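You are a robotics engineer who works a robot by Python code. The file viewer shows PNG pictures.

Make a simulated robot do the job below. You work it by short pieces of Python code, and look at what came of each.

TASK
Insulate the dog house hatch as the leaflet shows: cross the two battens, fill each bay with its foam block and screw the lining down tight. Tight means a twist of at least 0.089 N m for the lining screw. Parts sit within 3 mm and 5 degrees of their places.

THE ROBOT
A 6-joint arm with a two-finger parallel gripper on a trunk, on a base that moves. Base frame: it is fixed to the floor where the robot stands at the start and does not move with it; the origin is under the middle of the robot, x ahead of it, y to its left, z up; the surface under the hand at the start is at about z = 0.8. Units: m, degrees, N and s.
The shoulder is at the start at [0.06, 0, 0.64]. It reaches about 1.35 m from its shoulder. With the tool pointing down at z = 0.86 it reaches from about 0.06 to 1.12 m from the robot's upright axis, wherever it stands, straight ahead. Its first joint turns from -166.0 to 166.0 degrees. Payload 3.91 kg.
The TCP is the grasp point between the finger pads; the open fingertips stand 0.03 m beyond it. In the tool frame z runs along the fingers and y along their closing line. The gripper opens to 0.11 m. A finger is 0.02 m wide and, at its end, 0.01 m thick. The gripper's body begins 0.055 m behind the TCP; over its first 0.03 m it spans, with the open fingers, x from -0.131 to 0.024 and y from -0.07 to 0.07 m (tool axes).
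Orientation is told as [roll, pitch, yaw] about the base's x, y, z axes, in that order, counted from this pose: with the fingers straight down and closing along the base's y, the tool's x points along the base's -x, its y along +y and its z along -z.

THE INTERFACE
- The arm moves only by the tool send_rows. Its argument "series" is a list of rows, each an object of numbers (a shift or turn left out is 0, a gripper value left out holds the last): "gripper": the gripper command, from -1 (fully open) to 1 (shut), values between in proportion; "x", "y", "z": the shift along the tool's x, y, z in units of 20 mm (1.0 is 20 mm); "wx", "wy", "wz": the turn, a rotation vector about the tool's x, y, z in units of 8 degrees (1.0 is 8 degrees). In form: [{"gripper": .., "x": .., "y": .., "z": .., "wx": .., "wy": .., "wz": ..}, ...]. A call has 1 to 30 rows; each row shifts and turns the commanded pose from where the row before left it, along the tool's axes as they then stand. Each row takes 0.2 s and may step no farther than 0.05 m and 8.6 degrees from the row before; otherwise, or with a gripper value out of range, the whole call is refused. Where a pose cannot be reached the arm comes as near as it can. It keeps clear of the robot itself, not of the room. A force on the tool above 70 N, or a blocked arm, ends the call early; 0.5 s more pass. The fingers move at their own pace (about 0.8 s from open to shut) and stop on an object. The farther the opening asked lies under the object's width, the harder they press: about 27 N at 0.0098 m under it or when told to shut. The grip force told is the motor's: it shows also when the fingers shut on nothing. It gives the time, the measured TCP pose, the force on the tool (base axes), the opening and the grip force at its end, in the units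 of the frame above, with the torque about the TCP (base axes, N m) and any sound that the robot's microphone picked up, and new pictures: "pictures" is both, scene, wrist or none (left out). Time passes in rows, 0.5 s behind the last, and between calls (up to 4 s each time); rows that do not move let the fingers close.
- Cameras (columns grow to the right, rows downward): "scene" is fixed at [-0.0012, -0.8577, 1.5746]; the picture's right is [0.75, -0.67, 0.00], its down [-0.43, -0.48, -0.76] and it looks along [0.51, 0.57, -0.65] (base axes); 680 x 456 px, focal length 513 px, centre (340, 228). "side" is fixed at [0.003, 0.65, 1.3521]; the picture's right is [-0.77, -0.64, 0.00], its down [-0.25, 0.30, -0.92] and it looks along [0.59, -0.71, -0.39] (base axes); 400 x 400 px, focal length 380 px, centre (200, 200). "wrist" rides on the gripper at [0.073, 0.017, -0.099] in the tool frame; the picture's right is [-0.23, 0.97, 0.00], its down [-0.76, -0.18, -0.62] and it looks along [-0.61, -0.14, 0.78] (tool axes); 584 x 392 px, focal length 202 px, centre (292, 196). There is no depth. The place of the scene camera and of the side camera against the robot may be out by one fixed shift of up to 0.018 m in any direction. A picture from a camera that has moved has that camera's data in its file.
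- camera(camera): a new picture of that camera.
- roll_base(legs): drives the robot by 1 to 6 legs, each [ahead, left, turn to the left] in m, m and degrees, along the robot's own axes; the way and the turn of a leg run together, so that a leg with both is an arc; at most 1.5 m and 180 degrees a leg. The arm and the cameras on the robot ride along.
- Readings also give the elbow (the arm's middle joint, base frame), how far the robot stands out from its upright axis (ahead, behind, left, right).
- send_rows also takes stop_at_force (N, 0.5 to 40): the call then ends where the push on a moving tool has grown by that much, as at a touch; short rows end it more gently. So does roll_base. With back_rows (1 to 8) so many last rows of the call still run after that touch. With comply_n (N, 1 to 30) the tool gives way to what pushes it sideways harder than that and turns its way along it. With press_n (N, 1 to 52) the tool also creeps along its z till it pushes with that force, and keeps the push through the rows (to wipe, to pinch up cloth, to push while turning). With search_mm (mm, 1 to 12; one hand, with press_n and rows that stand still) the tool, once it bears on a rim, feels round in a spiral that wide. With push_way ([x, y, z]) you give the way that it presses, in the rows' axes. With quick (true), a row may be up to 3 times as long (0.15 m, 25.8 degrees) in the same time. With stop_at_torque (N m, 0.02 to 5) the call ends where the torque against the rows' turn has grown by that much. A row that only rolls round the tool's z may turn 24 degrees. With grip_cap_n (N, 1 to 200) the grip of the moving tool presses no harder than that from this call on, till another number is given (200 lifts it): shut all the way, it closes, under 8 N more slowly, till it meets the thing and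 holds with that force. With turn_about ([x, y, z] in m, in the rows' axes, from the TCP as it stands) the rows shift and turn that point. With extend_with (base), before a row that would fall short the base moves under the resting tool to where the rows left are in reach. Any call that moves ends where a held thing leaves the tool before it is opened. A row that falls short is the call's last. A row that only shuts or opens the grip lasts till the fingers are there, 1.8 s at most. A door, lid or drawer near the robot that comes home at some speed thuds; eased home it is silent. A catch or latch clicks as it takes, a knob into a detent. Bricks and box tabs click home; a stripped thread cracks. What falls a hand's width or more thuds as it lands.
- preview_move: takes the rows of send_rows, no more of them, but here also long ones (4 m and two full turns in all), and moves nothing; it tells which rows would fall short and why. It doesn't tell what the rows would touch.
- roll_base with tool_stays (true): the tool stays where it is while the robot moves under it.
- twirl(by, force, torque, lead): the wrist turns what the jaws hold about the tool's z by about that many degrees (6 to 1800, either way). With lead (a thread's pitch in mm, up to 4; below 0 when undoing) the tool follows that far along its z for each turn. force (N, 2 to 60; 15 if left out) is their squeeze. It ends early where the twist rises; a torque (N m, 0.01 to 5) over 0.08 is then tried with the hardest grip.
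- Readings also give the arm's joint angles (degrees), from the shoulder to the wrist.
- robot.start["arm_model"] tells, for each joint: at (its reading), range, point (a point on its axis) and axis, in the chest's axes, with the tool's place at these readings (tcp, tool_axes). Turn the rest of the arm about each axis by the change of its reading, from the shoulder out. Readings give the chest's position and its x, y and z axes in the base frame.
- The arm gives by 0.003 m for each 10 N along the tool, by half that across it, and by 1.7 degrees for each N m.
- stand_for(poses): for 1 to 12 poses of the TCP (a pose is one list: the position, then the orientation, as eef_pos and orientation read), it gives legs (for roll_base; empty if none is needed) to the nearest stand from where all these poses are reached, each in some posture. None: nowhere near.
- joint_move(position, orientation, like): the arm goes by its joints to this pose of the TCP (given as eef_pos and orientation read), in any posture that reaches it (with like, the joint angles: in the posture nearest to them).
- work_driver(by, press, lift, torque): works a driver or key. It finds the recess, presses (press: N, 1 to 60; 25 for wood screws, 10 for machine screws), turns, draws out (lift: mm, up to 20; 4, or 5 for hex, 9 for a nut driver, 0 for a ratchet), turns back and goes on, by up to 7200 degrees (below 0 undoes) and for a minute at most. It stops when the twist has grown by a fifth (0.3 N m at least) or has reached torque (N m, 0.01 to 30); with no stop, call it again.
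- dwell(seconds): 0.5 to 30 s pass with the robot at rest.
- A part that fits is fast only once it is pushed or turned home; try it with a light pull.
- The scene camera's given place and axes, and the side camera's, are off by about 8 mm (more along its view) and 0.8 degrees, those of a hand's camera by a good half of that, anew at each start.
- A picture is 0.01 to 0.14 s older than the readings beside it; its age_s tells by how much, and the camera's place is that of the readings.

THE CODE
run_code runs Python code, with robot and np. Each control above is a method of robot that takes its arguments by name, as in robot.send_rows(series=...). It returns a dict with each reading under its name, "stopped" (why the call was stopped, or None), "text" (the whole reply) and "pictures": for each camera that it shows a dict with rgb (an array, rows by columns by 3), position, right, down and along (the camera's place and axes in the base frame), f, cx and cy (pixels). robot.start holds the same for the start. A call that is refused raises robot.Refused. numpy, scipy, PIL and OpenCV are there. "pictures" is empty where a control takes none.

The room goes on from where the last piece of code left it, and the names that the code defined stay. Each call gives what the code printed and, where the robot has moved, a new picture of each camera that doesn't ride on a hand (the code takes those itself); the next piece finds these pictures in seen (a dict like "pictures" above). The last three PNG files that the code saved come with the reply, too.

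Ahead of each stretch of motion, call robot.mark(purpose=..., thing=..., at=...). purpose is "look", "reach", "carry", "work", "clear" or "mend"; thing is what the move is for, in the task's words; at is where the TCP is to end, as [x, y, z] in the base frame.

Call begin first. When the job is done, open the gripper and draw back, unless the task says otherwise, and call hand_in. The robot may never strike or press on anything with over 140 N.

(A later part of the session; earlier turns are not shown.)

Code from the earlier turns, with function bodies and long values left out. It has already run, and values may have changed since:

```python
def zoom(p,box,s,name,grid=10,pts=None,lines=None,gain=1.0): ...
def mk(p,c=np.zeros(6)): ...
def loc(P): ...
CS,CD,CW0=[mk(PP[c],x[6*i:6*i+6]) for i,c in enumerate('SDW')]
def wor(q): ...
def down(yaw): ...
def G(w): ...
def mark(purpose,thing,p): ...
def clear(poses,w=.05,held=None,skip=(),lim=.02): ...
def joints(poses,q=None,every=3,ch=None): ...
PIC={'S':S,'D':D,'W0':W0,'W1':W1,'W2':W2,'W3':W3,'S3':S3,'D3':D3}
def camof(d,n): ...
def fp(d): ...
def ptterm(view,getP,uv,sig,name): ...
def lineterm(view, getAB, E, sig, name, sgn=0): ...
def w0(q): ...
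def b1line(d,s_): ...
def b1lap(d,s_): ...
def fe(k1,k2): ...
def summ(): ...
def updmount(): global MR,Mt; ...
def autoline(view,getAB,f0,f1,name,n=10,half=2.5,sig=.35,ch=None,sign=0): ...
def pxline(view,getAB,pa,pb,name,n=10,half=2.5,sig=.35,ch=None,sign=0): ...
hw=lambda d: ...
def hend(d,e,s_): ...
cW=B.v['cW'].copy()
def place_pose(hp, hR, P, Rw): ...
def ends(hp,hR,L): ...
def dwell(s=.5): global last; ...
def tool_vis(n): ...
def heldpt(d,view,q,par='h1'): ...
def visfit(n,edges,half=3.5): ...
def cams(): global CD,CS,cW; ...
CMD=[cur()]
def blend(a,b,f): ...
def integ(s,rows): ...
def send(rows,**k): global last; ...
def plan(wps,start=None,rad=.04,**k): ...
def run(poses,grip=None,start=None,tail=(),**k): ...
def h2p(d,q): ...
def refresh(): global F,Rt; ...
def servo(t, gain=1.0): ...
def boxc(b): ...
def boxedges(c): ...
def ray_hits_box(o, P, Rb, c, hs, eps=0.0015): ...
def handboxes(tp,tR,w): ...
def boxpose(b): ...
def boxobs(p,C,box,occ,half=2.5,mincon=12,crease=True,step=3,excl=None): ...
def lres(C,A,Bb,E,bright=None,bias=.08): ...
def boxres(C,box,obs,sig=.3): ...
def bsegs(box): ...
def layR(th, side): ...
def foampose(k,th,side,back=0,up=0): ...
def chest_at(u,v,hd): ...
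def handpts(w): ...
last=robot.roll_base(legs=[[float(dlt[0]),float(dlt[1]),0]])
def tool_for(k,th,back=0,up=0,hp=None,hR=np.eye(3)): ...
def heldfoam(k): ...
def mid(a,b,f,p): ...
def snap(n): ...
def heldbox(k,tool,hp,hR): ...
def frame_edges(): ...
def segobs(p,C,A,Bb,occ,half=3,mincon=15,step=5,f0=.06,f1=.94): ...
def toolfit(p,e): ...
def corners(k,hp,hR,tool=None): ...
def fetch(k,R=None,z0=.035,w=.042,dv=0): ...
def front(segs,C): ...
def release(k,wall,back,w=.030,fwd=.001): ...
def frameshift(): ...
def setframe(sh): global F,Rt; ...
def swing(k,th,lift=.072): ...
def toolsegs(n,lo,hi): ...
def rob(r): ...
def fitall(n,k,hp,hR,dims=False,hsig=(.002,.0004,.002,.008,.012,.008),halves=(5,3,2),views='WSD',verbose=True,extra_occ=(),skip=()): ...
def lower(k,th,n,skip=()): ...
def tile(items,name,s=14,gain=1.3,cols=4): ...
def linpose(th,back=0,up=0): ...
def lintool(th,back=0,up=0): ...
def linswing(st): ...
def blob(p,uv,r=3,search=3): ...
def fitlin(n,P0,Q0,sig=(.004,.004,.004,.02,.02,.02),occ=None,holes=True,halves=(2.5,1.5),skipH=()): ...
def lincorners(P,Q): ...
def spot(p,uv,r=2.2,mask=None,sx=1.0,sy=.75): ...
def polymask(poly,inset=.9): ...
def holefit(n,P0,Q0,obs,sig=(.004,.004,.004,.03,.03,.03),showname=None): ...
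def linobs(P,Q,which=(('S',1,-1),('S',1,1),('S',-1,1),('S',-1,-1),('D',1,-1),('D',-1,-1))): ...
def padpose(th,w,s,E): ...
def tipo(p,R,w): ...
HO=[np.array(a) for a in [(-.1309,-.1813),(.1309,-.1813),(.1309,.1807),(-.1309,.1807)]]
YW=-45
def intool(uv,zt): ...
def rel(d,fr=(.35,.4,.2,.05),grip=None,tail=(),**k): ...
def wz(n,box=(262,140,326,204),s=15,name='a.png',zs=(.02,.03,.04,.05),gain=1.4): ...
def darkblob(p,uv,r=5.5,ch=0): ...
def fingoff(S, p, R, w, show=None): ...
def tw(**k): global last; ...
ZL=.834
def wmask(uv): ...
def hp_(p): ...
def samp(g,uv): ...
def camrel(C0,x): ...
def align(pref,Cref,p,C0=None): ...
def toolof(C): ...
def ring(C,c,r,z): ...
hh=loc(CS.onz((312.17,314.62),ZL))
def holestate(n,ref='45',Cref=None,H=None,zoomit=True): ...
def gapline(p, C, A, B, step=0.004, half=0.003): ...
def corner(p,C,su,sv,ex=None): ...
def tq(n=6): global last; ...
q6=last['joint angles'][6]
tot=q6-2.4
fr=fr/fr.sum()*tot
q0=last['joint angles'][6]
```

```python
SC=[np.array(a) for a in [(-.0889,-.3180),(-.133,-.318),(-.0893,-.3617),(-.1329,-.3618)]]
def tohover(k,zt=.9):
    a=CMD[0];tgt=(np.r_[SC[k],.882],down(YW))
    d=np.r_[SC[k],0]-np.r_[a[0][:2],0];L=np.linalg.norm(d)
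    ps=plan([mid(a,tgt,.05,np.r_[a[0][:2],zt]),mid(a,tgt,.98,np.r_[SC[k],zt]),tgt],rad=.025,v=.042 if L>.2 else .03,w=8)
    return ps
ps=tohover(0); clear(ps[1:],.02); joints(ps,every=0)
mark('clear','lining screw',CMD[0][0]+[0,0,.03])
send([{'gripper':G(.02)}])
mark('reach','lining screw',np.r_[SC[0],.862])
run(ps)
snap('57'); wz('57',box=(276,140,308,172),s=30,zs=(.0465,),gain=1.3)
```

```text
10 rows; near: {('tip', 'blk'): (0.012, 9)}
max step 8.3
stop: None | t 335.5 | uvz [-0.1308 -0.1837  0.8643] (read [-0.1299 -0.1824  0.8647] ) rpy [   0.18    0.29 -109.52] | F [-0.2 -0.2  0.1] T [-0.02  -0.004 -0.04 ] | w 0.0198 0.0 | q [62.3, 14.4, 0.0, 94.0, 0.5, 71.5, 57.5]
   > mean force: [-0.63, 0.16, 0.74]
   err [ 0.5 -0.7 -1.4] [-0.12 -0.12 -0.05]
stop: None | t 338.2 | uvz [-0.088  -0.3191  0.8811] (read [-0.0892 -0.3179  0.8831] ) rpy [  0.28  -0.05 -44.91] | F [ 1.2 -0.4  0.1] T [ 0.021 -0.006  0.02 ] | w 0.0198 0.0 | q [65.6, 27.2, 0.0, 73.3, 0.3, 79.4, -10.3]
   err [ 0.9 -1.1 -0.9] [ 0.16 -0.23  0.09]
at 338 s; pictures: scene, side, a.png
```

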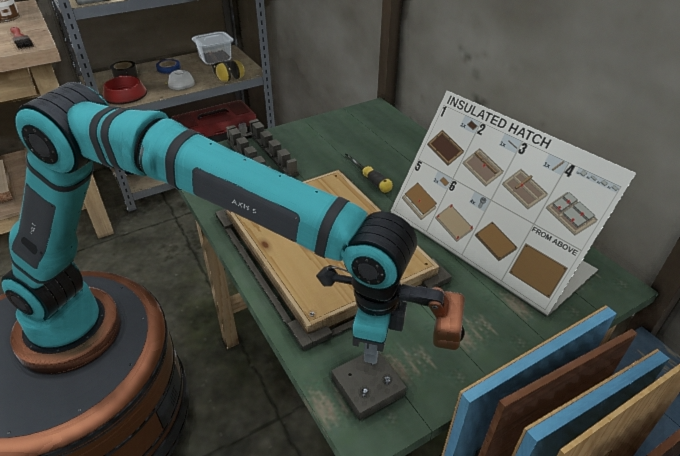

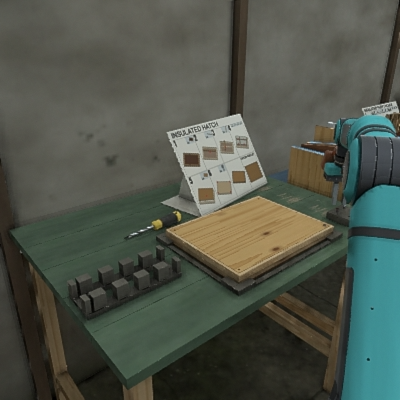

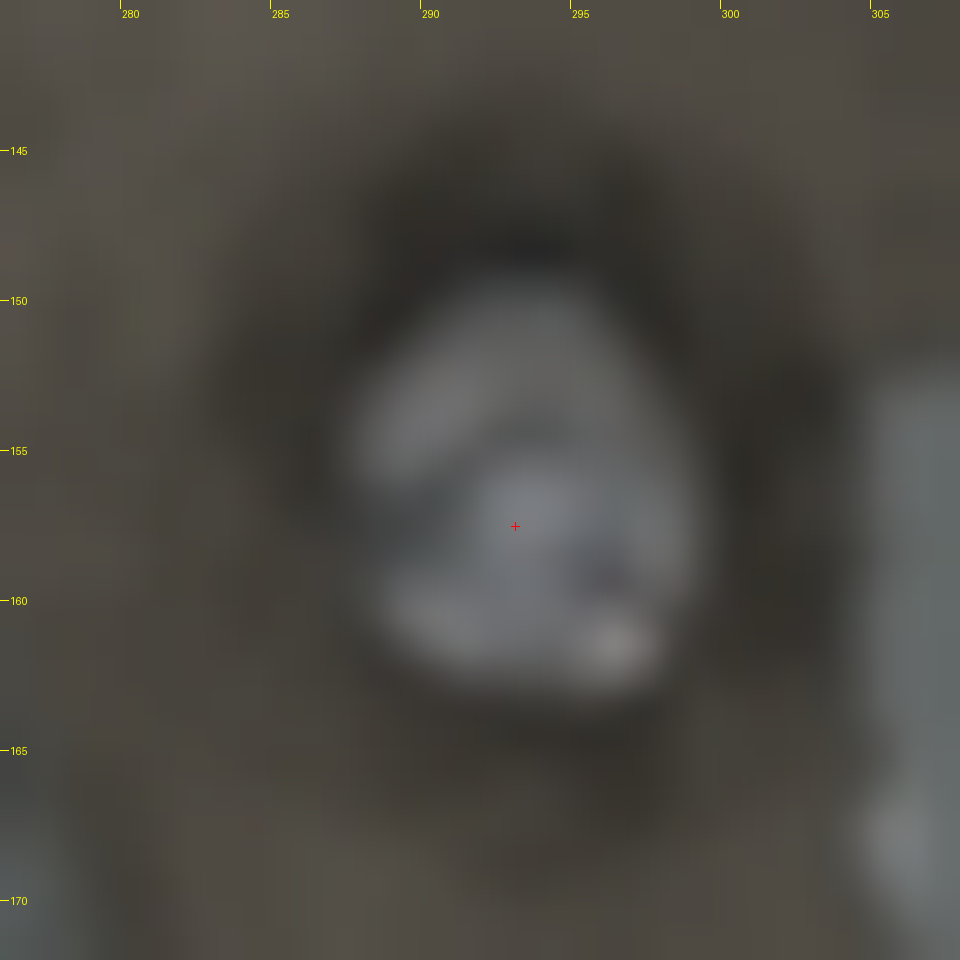

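```python
o=intool((293.5,158.2),.0456); print(o)
rel((o[0],o[1],.0207),fr=(.3,.4,.22,.08))
snap('58'); wz('58',box=(278,152,310,184),s=30,zs=(.0255,.03,.04),gain=1.7)
```

```text
[-0.0001  0.0002  0.0456]
stop: None | t 339.3 | uvz [-0.0887 -0.3188  0.8607] (read [-0.0876 -0.3158  0.8614] ) rpy [  0.35  -0.11 -44.92] | F [1.3 0.1 0.5] T [-0.013  0.018 -0.06 ] | w 0.0198 0.1 | q [65.5, 27.4, 0.0, 75.2, 0.3, 77.2, -10.2]
   err [-0.3 -0.6 -0.4] [ 0.13 -0.25  0.05]
at 339 s; pictures: scene, side, a.png
```

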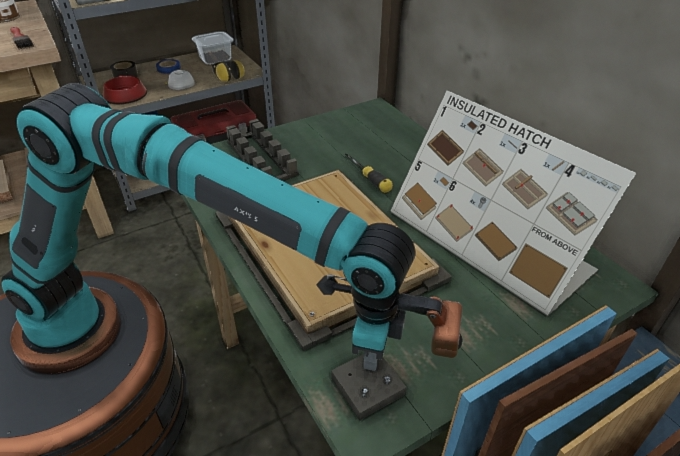

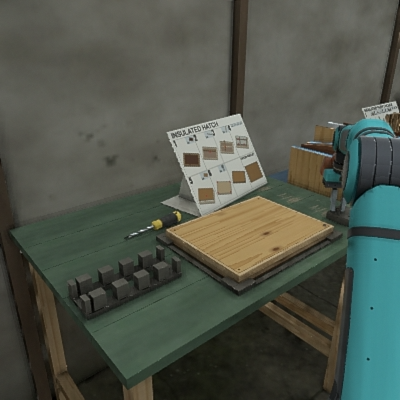

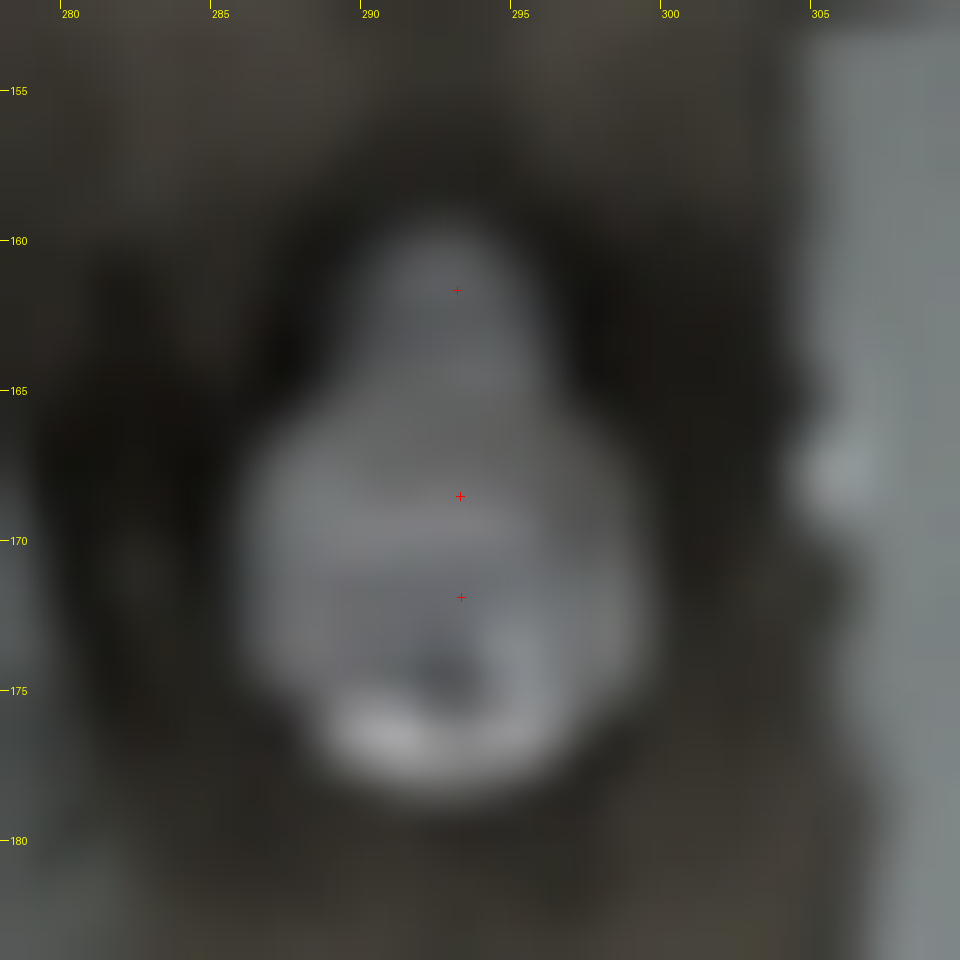

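```python
def tohole(k,zh=.893):
    a=CMD[0];tgt=(np.r_[HO[k],zh],down(YW));L=np.linalg.norm(a[0][:2]-HO[k])
    return plan([(np.r_[a[0][:2],.908],a[1]),(np.r_[HO[k],.908],down(YW)),tgt],rad=.022,v=.04 if L>.2 else .03)
ps=tohole(1); clear(ps[1:],.008); joints(ps,every=0)
clear([(np.r_[HO[1],.866],down(y)) for y in range(0,-361,-10)],.016,skip=('lid',),lim=.03)
for p,_ in ps[:4]: print(p.round(4))
r=send([{'gripper':1.0},{},{}])
if .007<r['gripper_width']<.0095:
    mark('carry','lining screw',np.r_[HO[1],.87])
    run(ps)
    snap('59'); wz('59',box=(252,110,336,194),s=11,zs=(.0255,.03,.043,.059))
```

```text
9 rows; near: {}
max step 2.6
37 rows; near: {('orange', 'leaf'): (0.0233, 33)}
[-0.0885 -0.3184  0.8743]
[-0.0853 -0.3165  0.9004]
[-0.0549 -0.2974  0.908 ]
[-0.0225 -0.2772  0.908 ]
stop: None | t 340.2 | uvz [-0.0893 -0.3186  0.861 ] (read [-0.088 -0.316  0.862] ) rpy [  0.33  -0.02 -44.92] | F [-0.5  0.5 -0.7] T [-0.02  -0.004 -0.03 ] | w 0.008 27.2 | q [65.5, 27.4, 0.0, 75.2, 0.3, 77.3, -10.2]
   > mean force: [0.17, 0.02, -0.11]
   err [-0.9 -0.1  0. ] [ 0.13 -0.11  0.04]
stop: None | t 342.6 | uvz [ 0.1309 -0.1806  0.8922] (read [ 0.1332 -0.1796  0.8919] ) rpy [  0.1    0.09 -44.91] | F [ 0.   0.3 -0.1] T [0.004 0.031 0.   ] | w 0.008 27.0 | q [49.0, 32.8, 0.0, 63.1, 0.1, 84.0, 6.4]
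   err [-0.   0.7 -0.8] [ 0.13 -0.01  0.09]
at 343 s; pictures: scene, side, a.png
```

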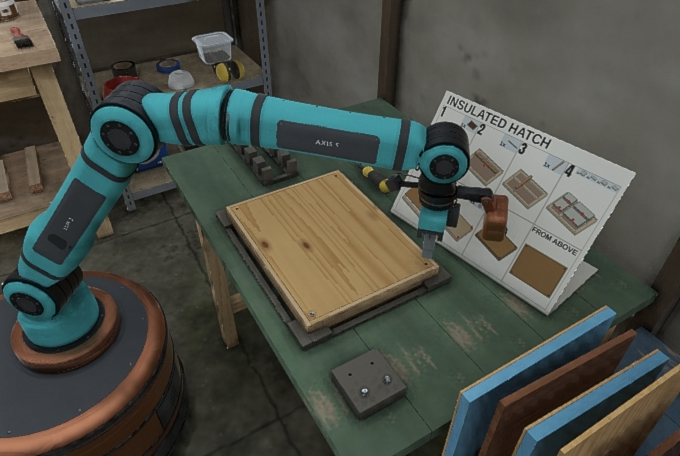

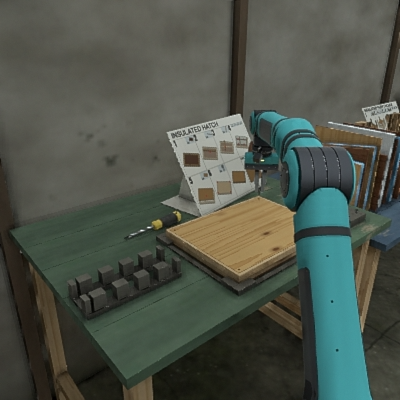

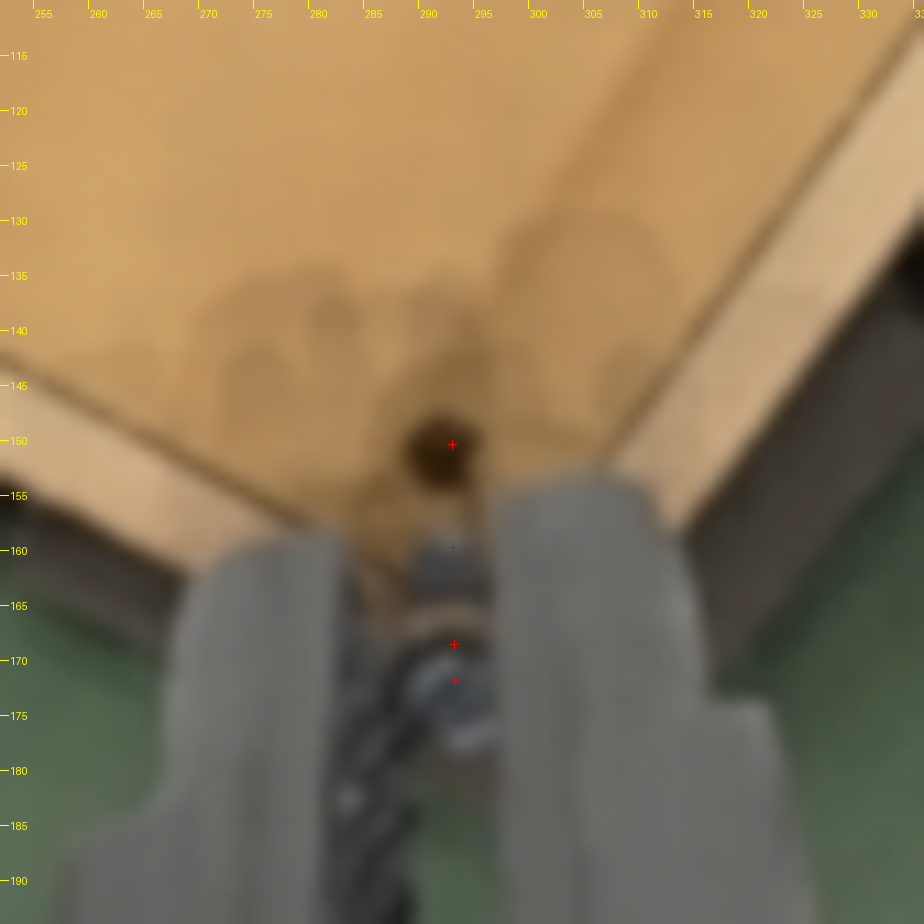

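```python
def holeoff(n,uv,suv):
    Wp=PIC['W'+n];h,dia=darkblob(Wp,uv);C=mk(Wp,cW);H=C.onz(h,ZL);p,R=toolof(C);t=R.T@(loc(H)-p)
    print('hole px',h.round(2),round(dia,1),'in tool',(t*1000).round(2),'read z',round(last['eef_pos'][2]-ZL,4))
    if suv is not None:
        c,w=spot(PIC['S'+n],suv);hs=loc(CS.onz(c,ZL));fo=fingoff(PIC['S'+n],p+hs-loc(H),R,.0083)
        print('scene hole',c.round(2),hs.round(4),'finger x off',(fo*1000).round(2).tolist())
    return t,C,H
t,Cr1,H1=holeoff('59',(292.2,151.1),(426,263.9))
print('tip',intool((292.8,161.2),.042).round(4))
zoom(PIC['S59'],(410,235,446,271),26,'a.png',grid=5,gain=1.3)
zoom(PIC['S59'],(300,302,324,326),30,'b.png',grid=2,gain=1.3,pts=[CS.proj(wor(hh+[0,0,z])) for z in (0,.004)])
```

```text
hole px [292.26 151.74] 6.5 in tool [-0.66 -0.87 58.21] read z 0.0579
scene hole [426.06 264.05] [ 0.1306 -0.182   0.834 ] finger x off [[0.65, -1.22], [0.55, -1.41], [0.45, -0.36], [0.2, -0.6]]
tip [-0.0006 -0.0005  0.042 ]
at 343 s; pictures: a.png, b.png
```

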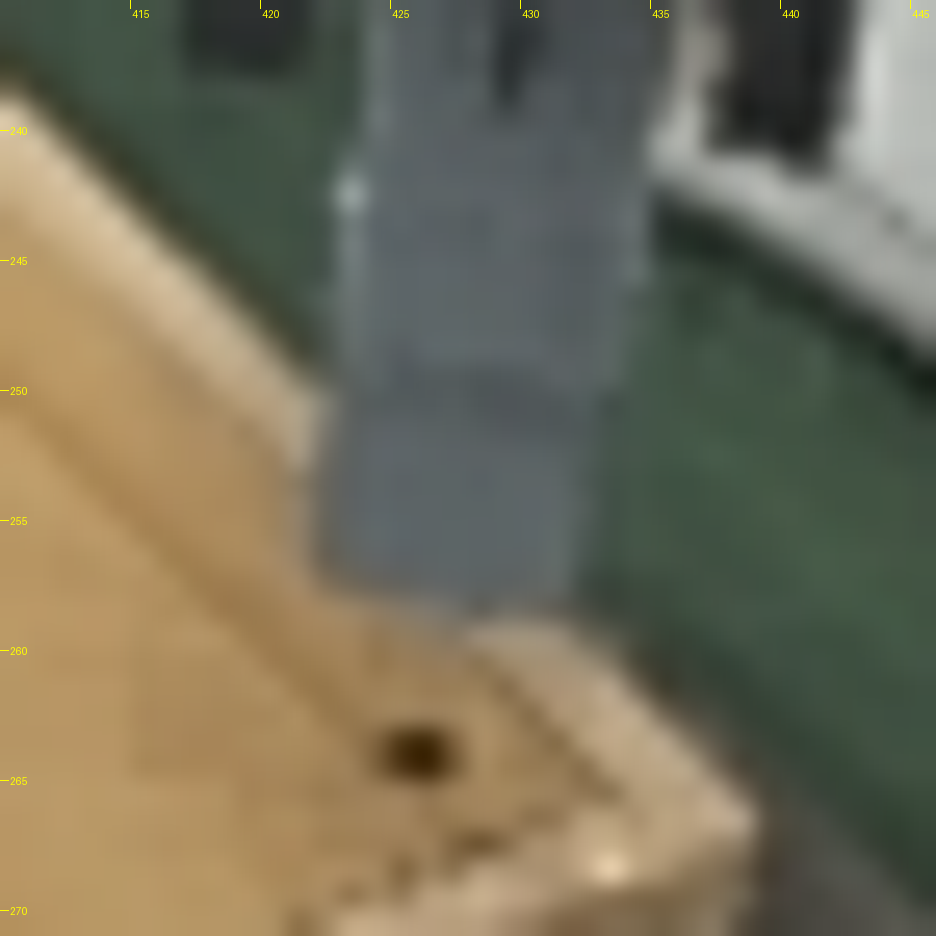

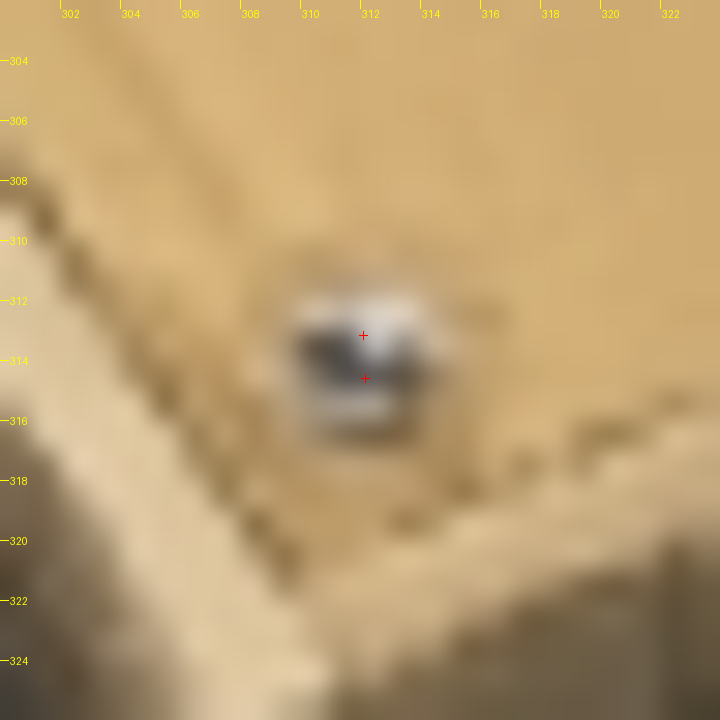

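```python
rel((0,-.0006,.014),fr=(.35,.4,.19,.06))
t,R,C=holestate('60',ref='59',Cref=Cr1,H=H1,zoomit=False)
zoom(PIC['W60'],(278,148,310,180),30,'c.png',grid=2,gain=1.7,lines=ring(C,H1,.0029,0))
```

```text
stop: None | t 344.0 | uvz [ 0.1303 -0.1813  0.8787] (read [ 0.1297 -0.1801  0.8793] ) rpy [  0.01   0.05 -45.01] | F [-0.2 -0.3 -0.8] T [ 0.012 -0.008 -0.01 ] | w 0.008 27.1 | q [49.1, 32.8, 0.0, 64.5, 0.1, 82.5, 6.3]
   err [-0.2  0.2 -0.1] [ 0.    0.03 -0.03]
60 cc 0.99 rpy [  0.06   0.07 -44.88] hole in tool [-1.09  0.08 44.25] px [293.64 160.16]
at 344 s; pictures: scene, side, c.png
```

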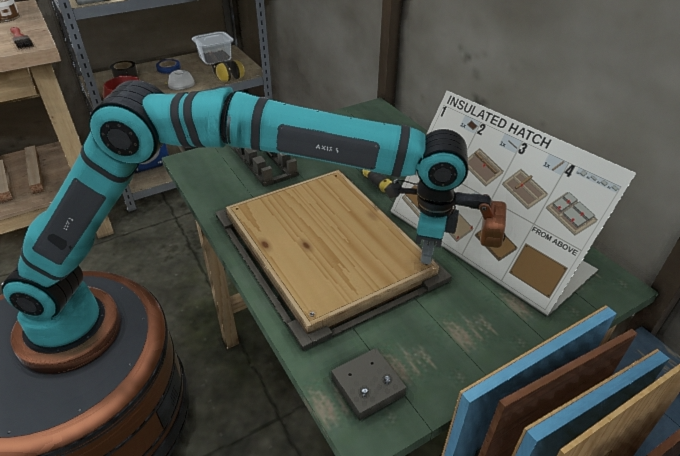

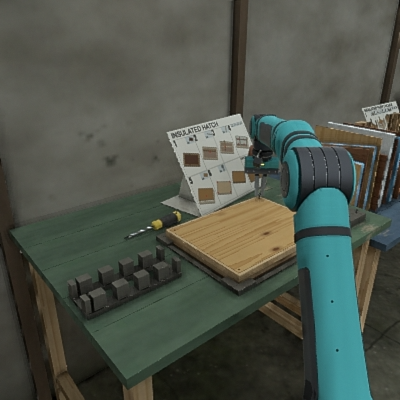

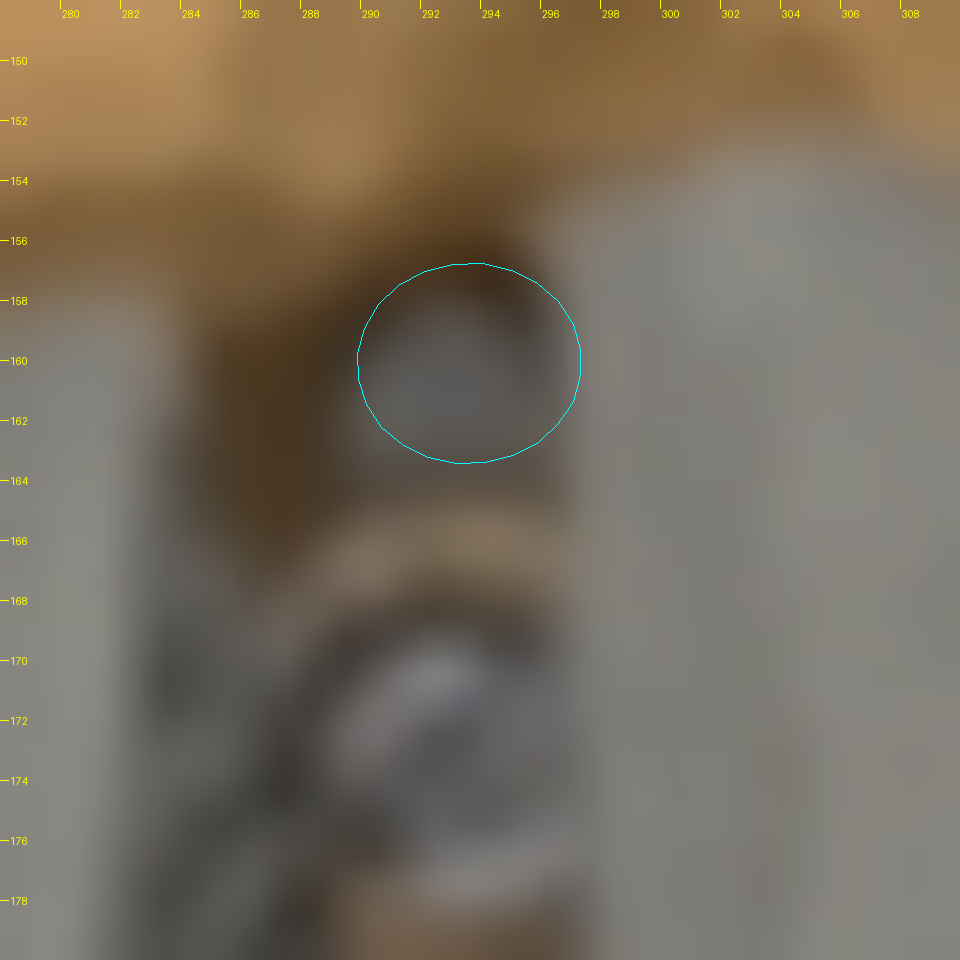

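```python
send([{'z':.055,'y':.0125}]*2+[{'z':.055}]*8,stop_at_force=4)
t,R,C=holestate('61',ref='59',Cref=Cr1,H=H1)
```

```text
stop: stopped in row 9: the force on the tool changed by as much as was asked; the commanded pose now lies on the row's line, as far along as the tool got | t 346.3 | uvz [ 0.1308 -0.1813  0.8707] (read [ 0.1325 -0.1818  0.8702] ) rpy [  0.01   0.25 -45.07] | F [-1.4  1.  -0.6] T [-0.002  0.01   0.01 ] | w 0.008 26.7 | q [49.0, 32.9, 0.0, 65.2, 0.1, 81.9, 6.3]
   > stopped in row 9: the force on the tool changed by as much as was asked; the commanded pose now lies on the row's line, as far along as the tool got
61 cc 0.983 rpy [ -0.04   0.25 -44.98] hole in tool [-1.25 -0.28 35.93] px [293.3 165.9]
at 346 s; pictures: scene, side, w61.png
```

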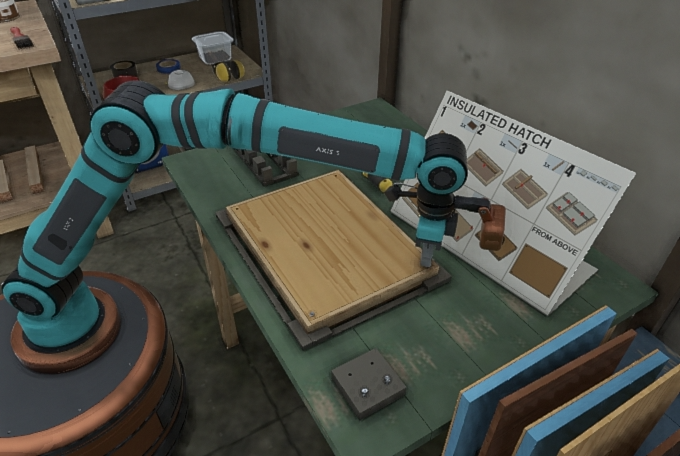

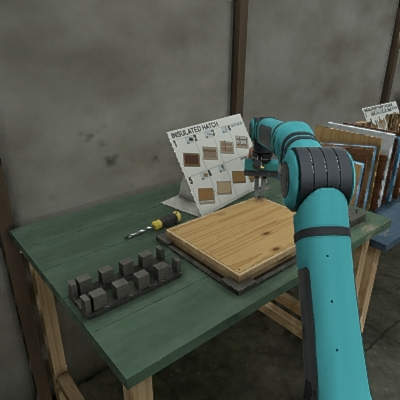

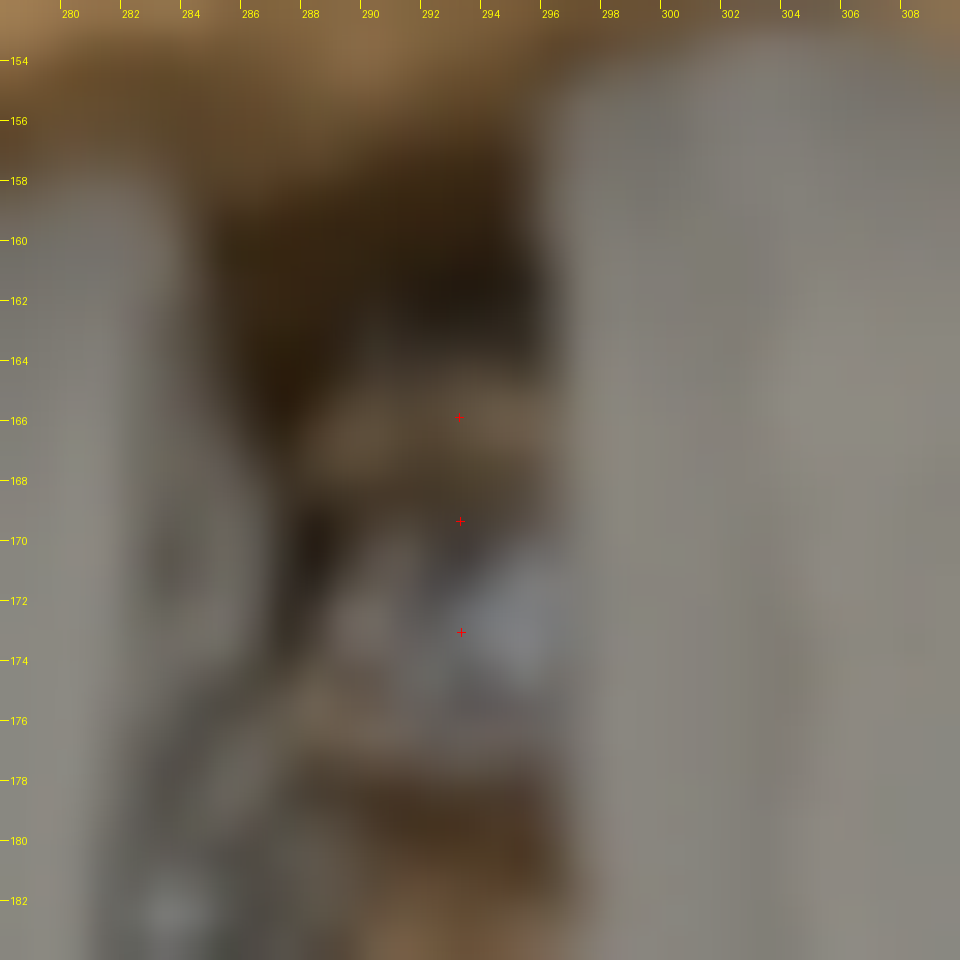

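```python
mark('work','lining screw',np.r_[HO[1],.869])
r=tw(by=360,force=20,lead=1.3)
t,R,C=holestate('62',ref='59',Cref=Cr1,H=H1)
```

```text
stop: None | t 370.2 | uvz [ 0.1317 -0.1804  0.8694] (read [ 0.1315 -0.1797  0.8691] ) rpy [ -0.16   0.29 -45.11] | F [-0.8  0.8 -0.5] T [0.008 0.012 0.   ] | w 0.0148 0.1 | q [49.0, 32.9, 0.0, 65.3, -0.1, 81.8, 6.6]
   > mean force: [0.32, 0.02, -0.05]
   > fingers rolled: 360.0
   > strokes: 4
62 cc 0.985 rpy [ -0.15   0.33 -45.13] hole in tool [-1.49  0.01 34.78] px [293.76 166.89]
at 370 s; pictures: scene, side, w62.png
```

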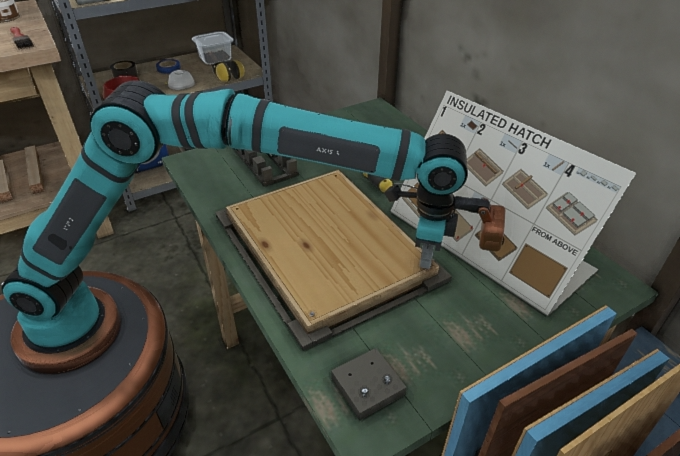

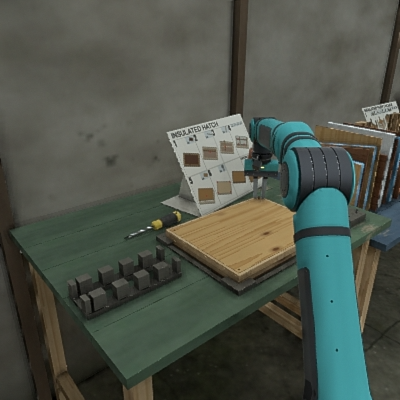

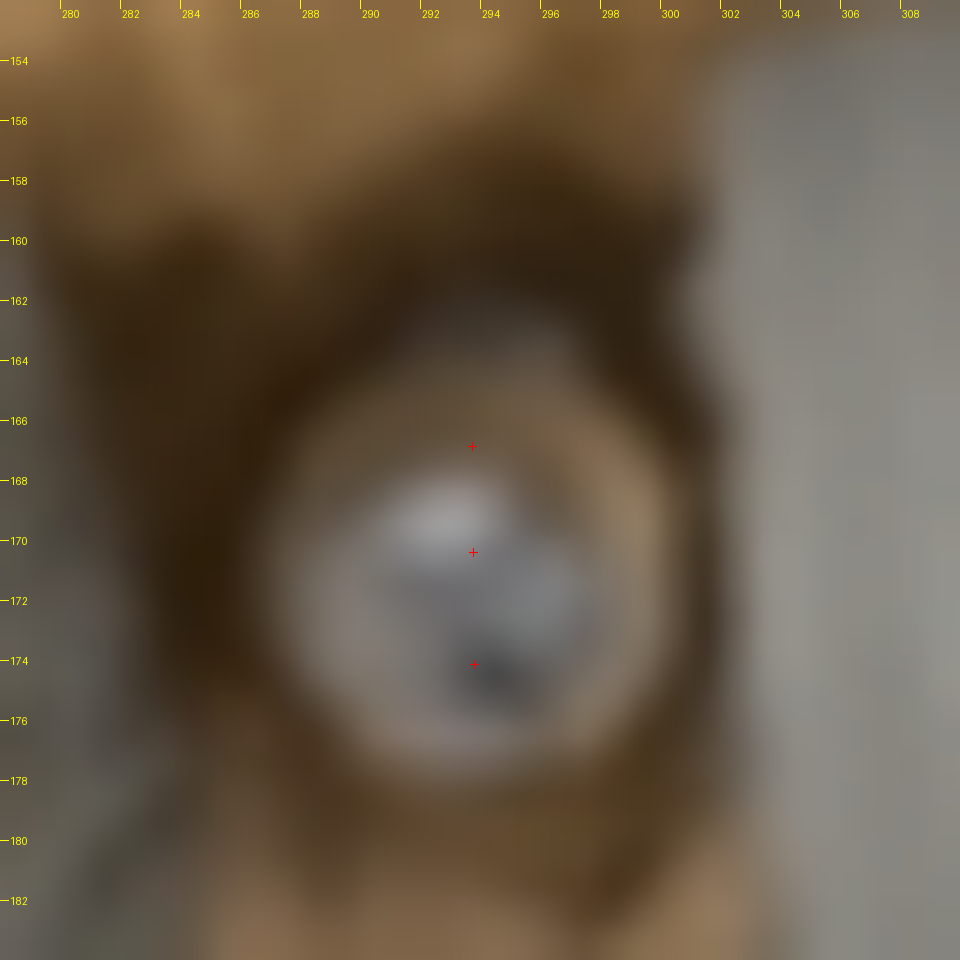

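```python
ps=tohover(3); clear(ps[1:],.02); joints(ps,every=0)
mark('reach','lining screw',np.r_[SC[3],.862])
run(ps,grip=G(.02))
snap('63'); wz('63',box=(276,140,308,172),s=30,zs=(.0465,),gain=1.3)
zoom(PIC['S63'],(414,250,438,274),30,'b.png',grid=2,gain=1.3,pts=[CS.proj(wor([.1306,-.182,ZL+z])) for z in (0,.004,.008)])
```

```text
10 rows; near: {('tip', 'blk'): (0.012, 9)}
max step 2.6
stop: None | t 373.0 | uvz [-0.1345 -0.3612  0.8819] (read [-0.1332 -0.361   0.8803] ) rpy [  0.18  -0.05 -45.14] | F [-0.4  0.  -0.1] T [ 0.    0.   -0.01] | w 0.0201 0.0 | q [69.5, 28.4, 0.0, 71.4, 0.1, 80.0, -13.9]
   err [-1.6  0.6 -0.1] [ 0.09 -0.17 -0.14]
at 373 s; pictures: scene, side, a.png, b.png
```

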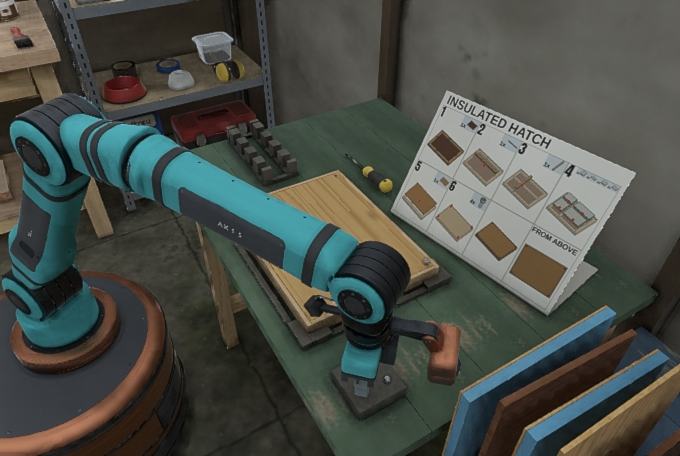

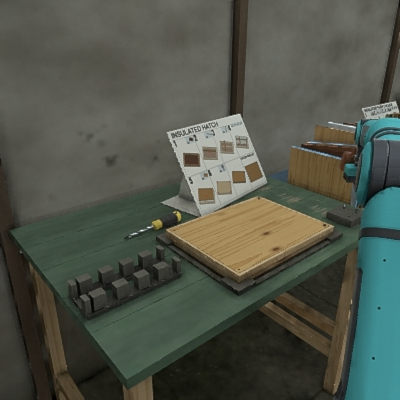

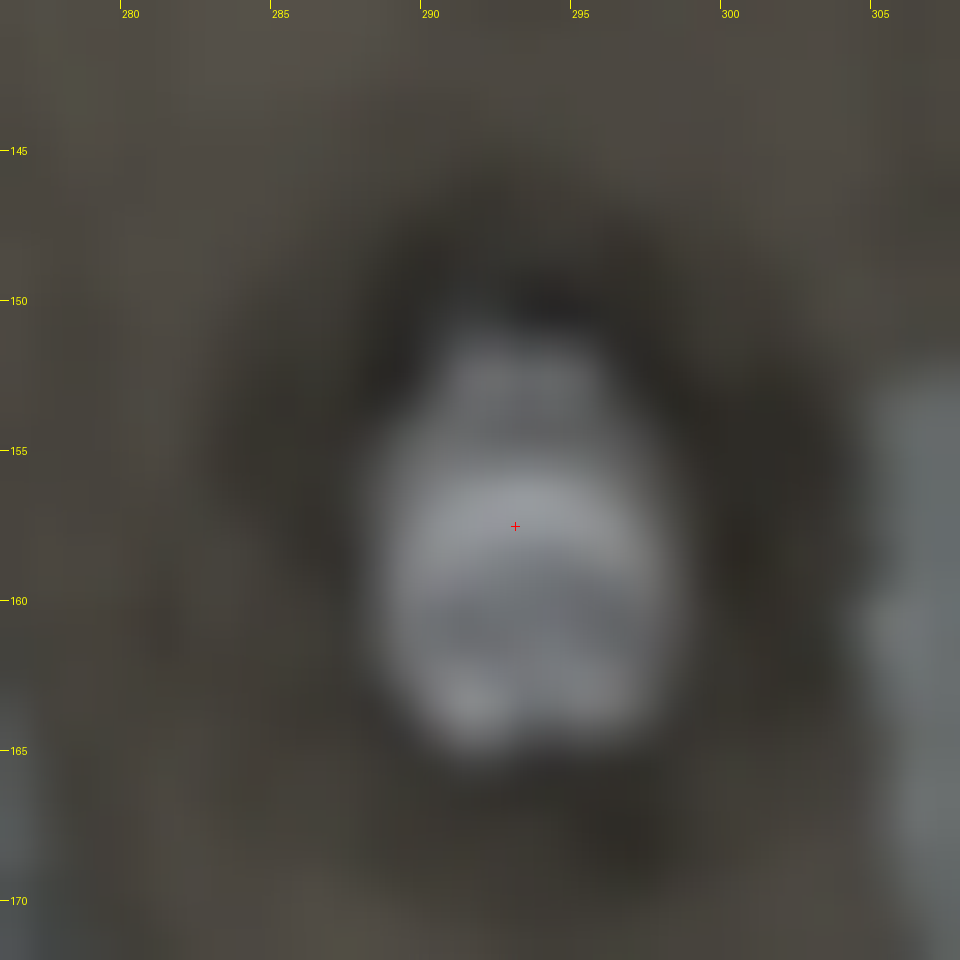

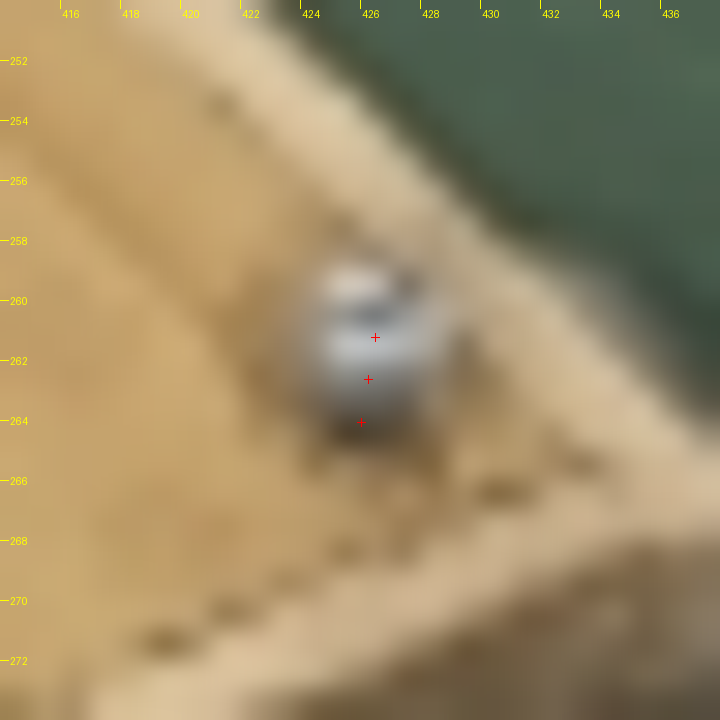

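```python
o=intool((293.6,160.4),.0452); print(o)
rel((o[0],o[1],.0203),fr=(.3,.4,.22,.08))
snap('64'); wz('64',box=(278,152,310,184),s=30,zs=(.0255,.03,.04),gain=1.7)
```

```text
[-0.0018 -0.0001  0.0452]
stop: None | t 374.1 | uvz [-0.1333 -0.3635  0.8599] (read [-0.1314 -0.362   0.8609] ) rpy [  0.06   0.08 -45.15] | F [-0.8  0.3  0.6] T [-0.018 -0.013  0.   ] | w 0.0201 0.1 | q [69.5, 28.9, 0.0, 72.8, 0.1, 78.1, -13.9]
   err [-1.1 -0.5 -1.7] [ 0.07  0.06 -0.11]
at 374 s; pictures: scene, side, a.png
```

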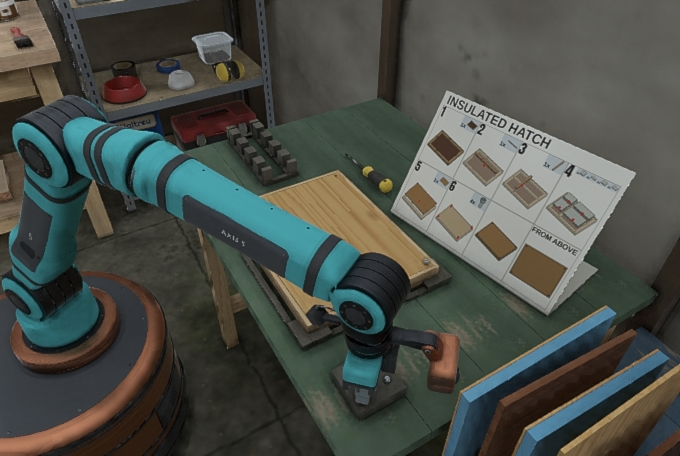

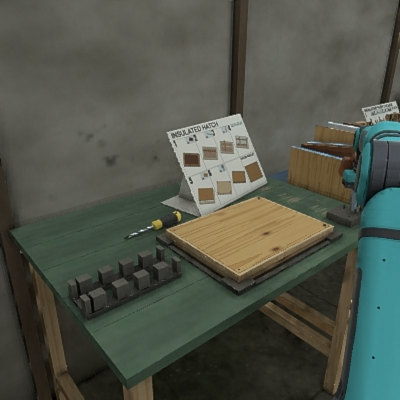

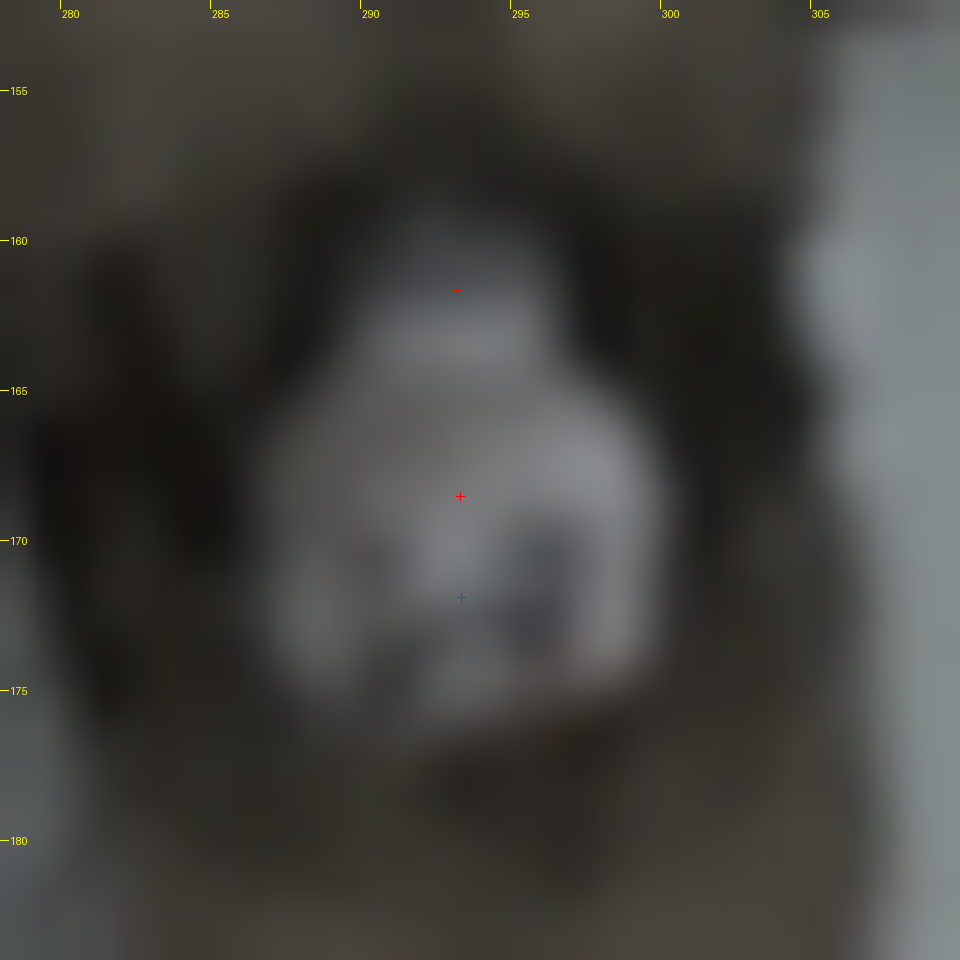

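```python
ps=tohole(3); clear(ps[1:],.008); joints(ps,every=0)
clear([(np.r_[HO[3],.866],down(y)) for y in range(0,-361,-10)],.016,skip=('lid',),lim=.03)
r=send([{'gripper':1.0},{},{}])
if .007<r['gripper_width']<.0095:
    mark('carry','lining screw',np.r_[HO[3],.87])
    run(ps)
    snap('65'); wz('65',box=(252,110,336,194),s=11,zs=(.0255,.03,.043,.059))
```

```text
16 rows; near: {}
max step 5.1
37 rows; near: {('tip', 'cN'): (0.024, 32)}
stop: None | t 375.0 | uvz [-0.1331 -0.3637  0.8602] (read [-0.1312 -0.3622  0.8612] ) rpy [  0.05   0.16 -45.15] | F [ 1.  -0.2 -0.7] T [-0.002  0.01  -0.04 ] | w 0.008 27.0 | q [69.5, 28.9, 0.0, 72.7, 0.0, 78.3, -13.9]
   > mean force: [-0.17, -0.16, -0.19]
   err [-0.6 -0.5 -0.9] [ 0.09  0.11 -0.08]
stop: None | t 378.9 | uvz [-0.1316  0.1805  0.8925] (read [-0.1306  0.1811  0.895 ] ) rpy [  0.28   0.06 -44.56] | F [ 0.4 -0.5 -0.5] T [ 0.025 -0.026  0.02 ] | w 0.008 26.7 | q [35.3, -8.1, 0.0, 117.0, 0.3, 71.1, 19.7]
   err [-0.7 -0.2 -0.5] [ 0.24 -0.15  0.44]
at 379 s; pictures: scene, side, a.png
```

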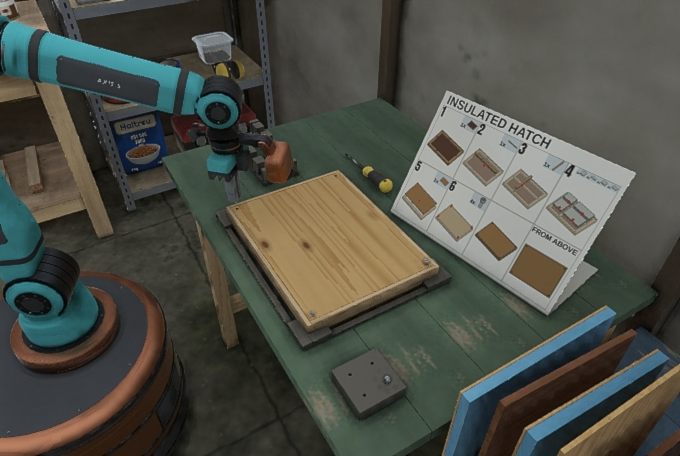

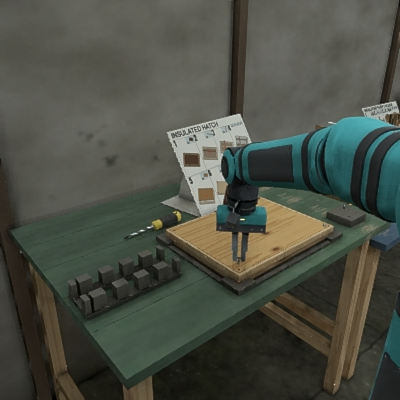

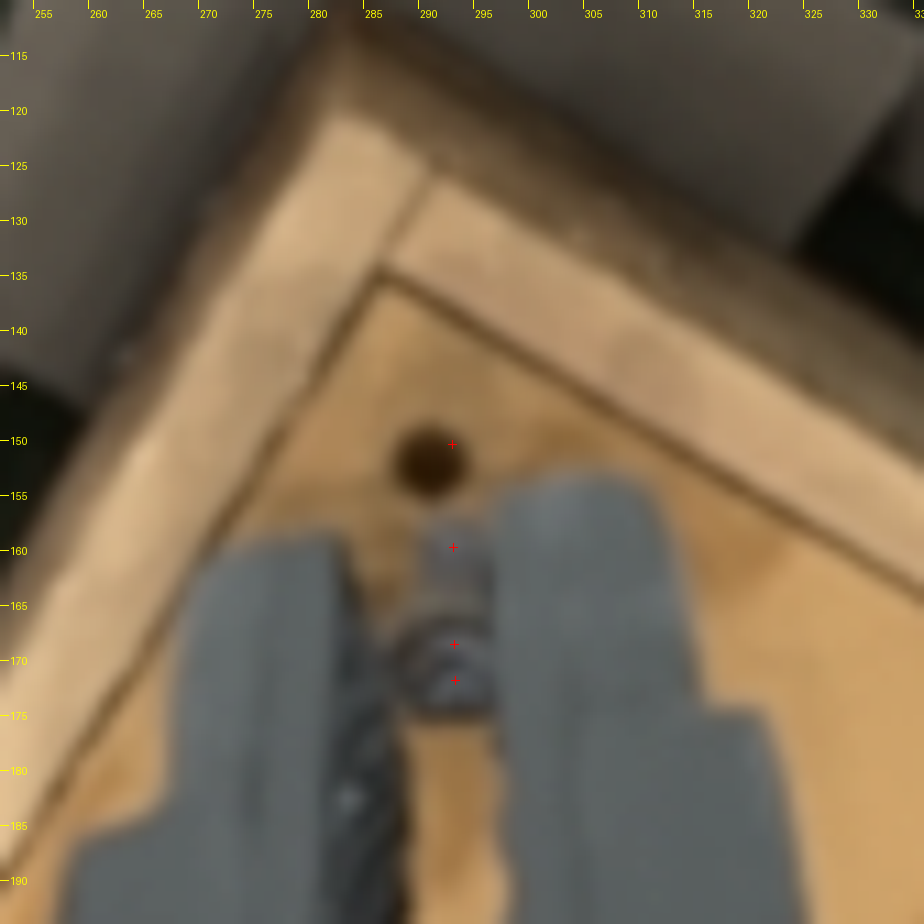

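```python
t,Cr3,H3=holeoff('65',(291.2,152),(235.5,208))
tip=intool((293.2,159.4),.0422); print('tip',tip.round(4))
d=t-tip; print(d*1000)
rel((d[0]*.85,d[1],d[2]-.0022),fr=(.35,.4,.19,.06))
t,R,C=holestate('66',ref='65',Cref=Cr3,H=H3,zoomit=False)
zoom(PIC['W66'],(278,148,310,180),30,'c.png',grid=2,gain=1.7,lines=ring(C,H3,.0029,0))
```

```text
hole px [291.19 152.44] 6.4 in tool [-1.2  -1.91 58.48] read z 0.061
scene hole [230.52 184.57] [-0.109   0.2764  0.834 ] finger x off [[1.9, -0.94], [-3.02, 0.46], [-1.84, 1.56], [-2.07, 2.2]]
tip [0.0007 0.0001 0.0422]
[-1.9164 -2.0537 16.2814]
stop: None | t 379.9 | uvz [-0.1323  0.1773  0.88  ] (read [-0.1314  0.1792  0.8797] ) rpy [  0.24   0.01 -44.69] | F [-0.6  0.1  0.7] T [-0.003 -0.041  0.02 ] | w 0.008 27.3 | q [35.6, -7.7, 0.0, 118.0, 0.2, 69.6, 19.4]
   err [-0.9 -0.7  1.2] [ 0.1  -0.12  0.18]
66 cc 0.987 rpy [  0.18  -0.6  -44.45] hole in tool [ 0.78  0.83 44.25] px [294.05 157.85]
at 380 s; pictures: scene, side, c.png
```

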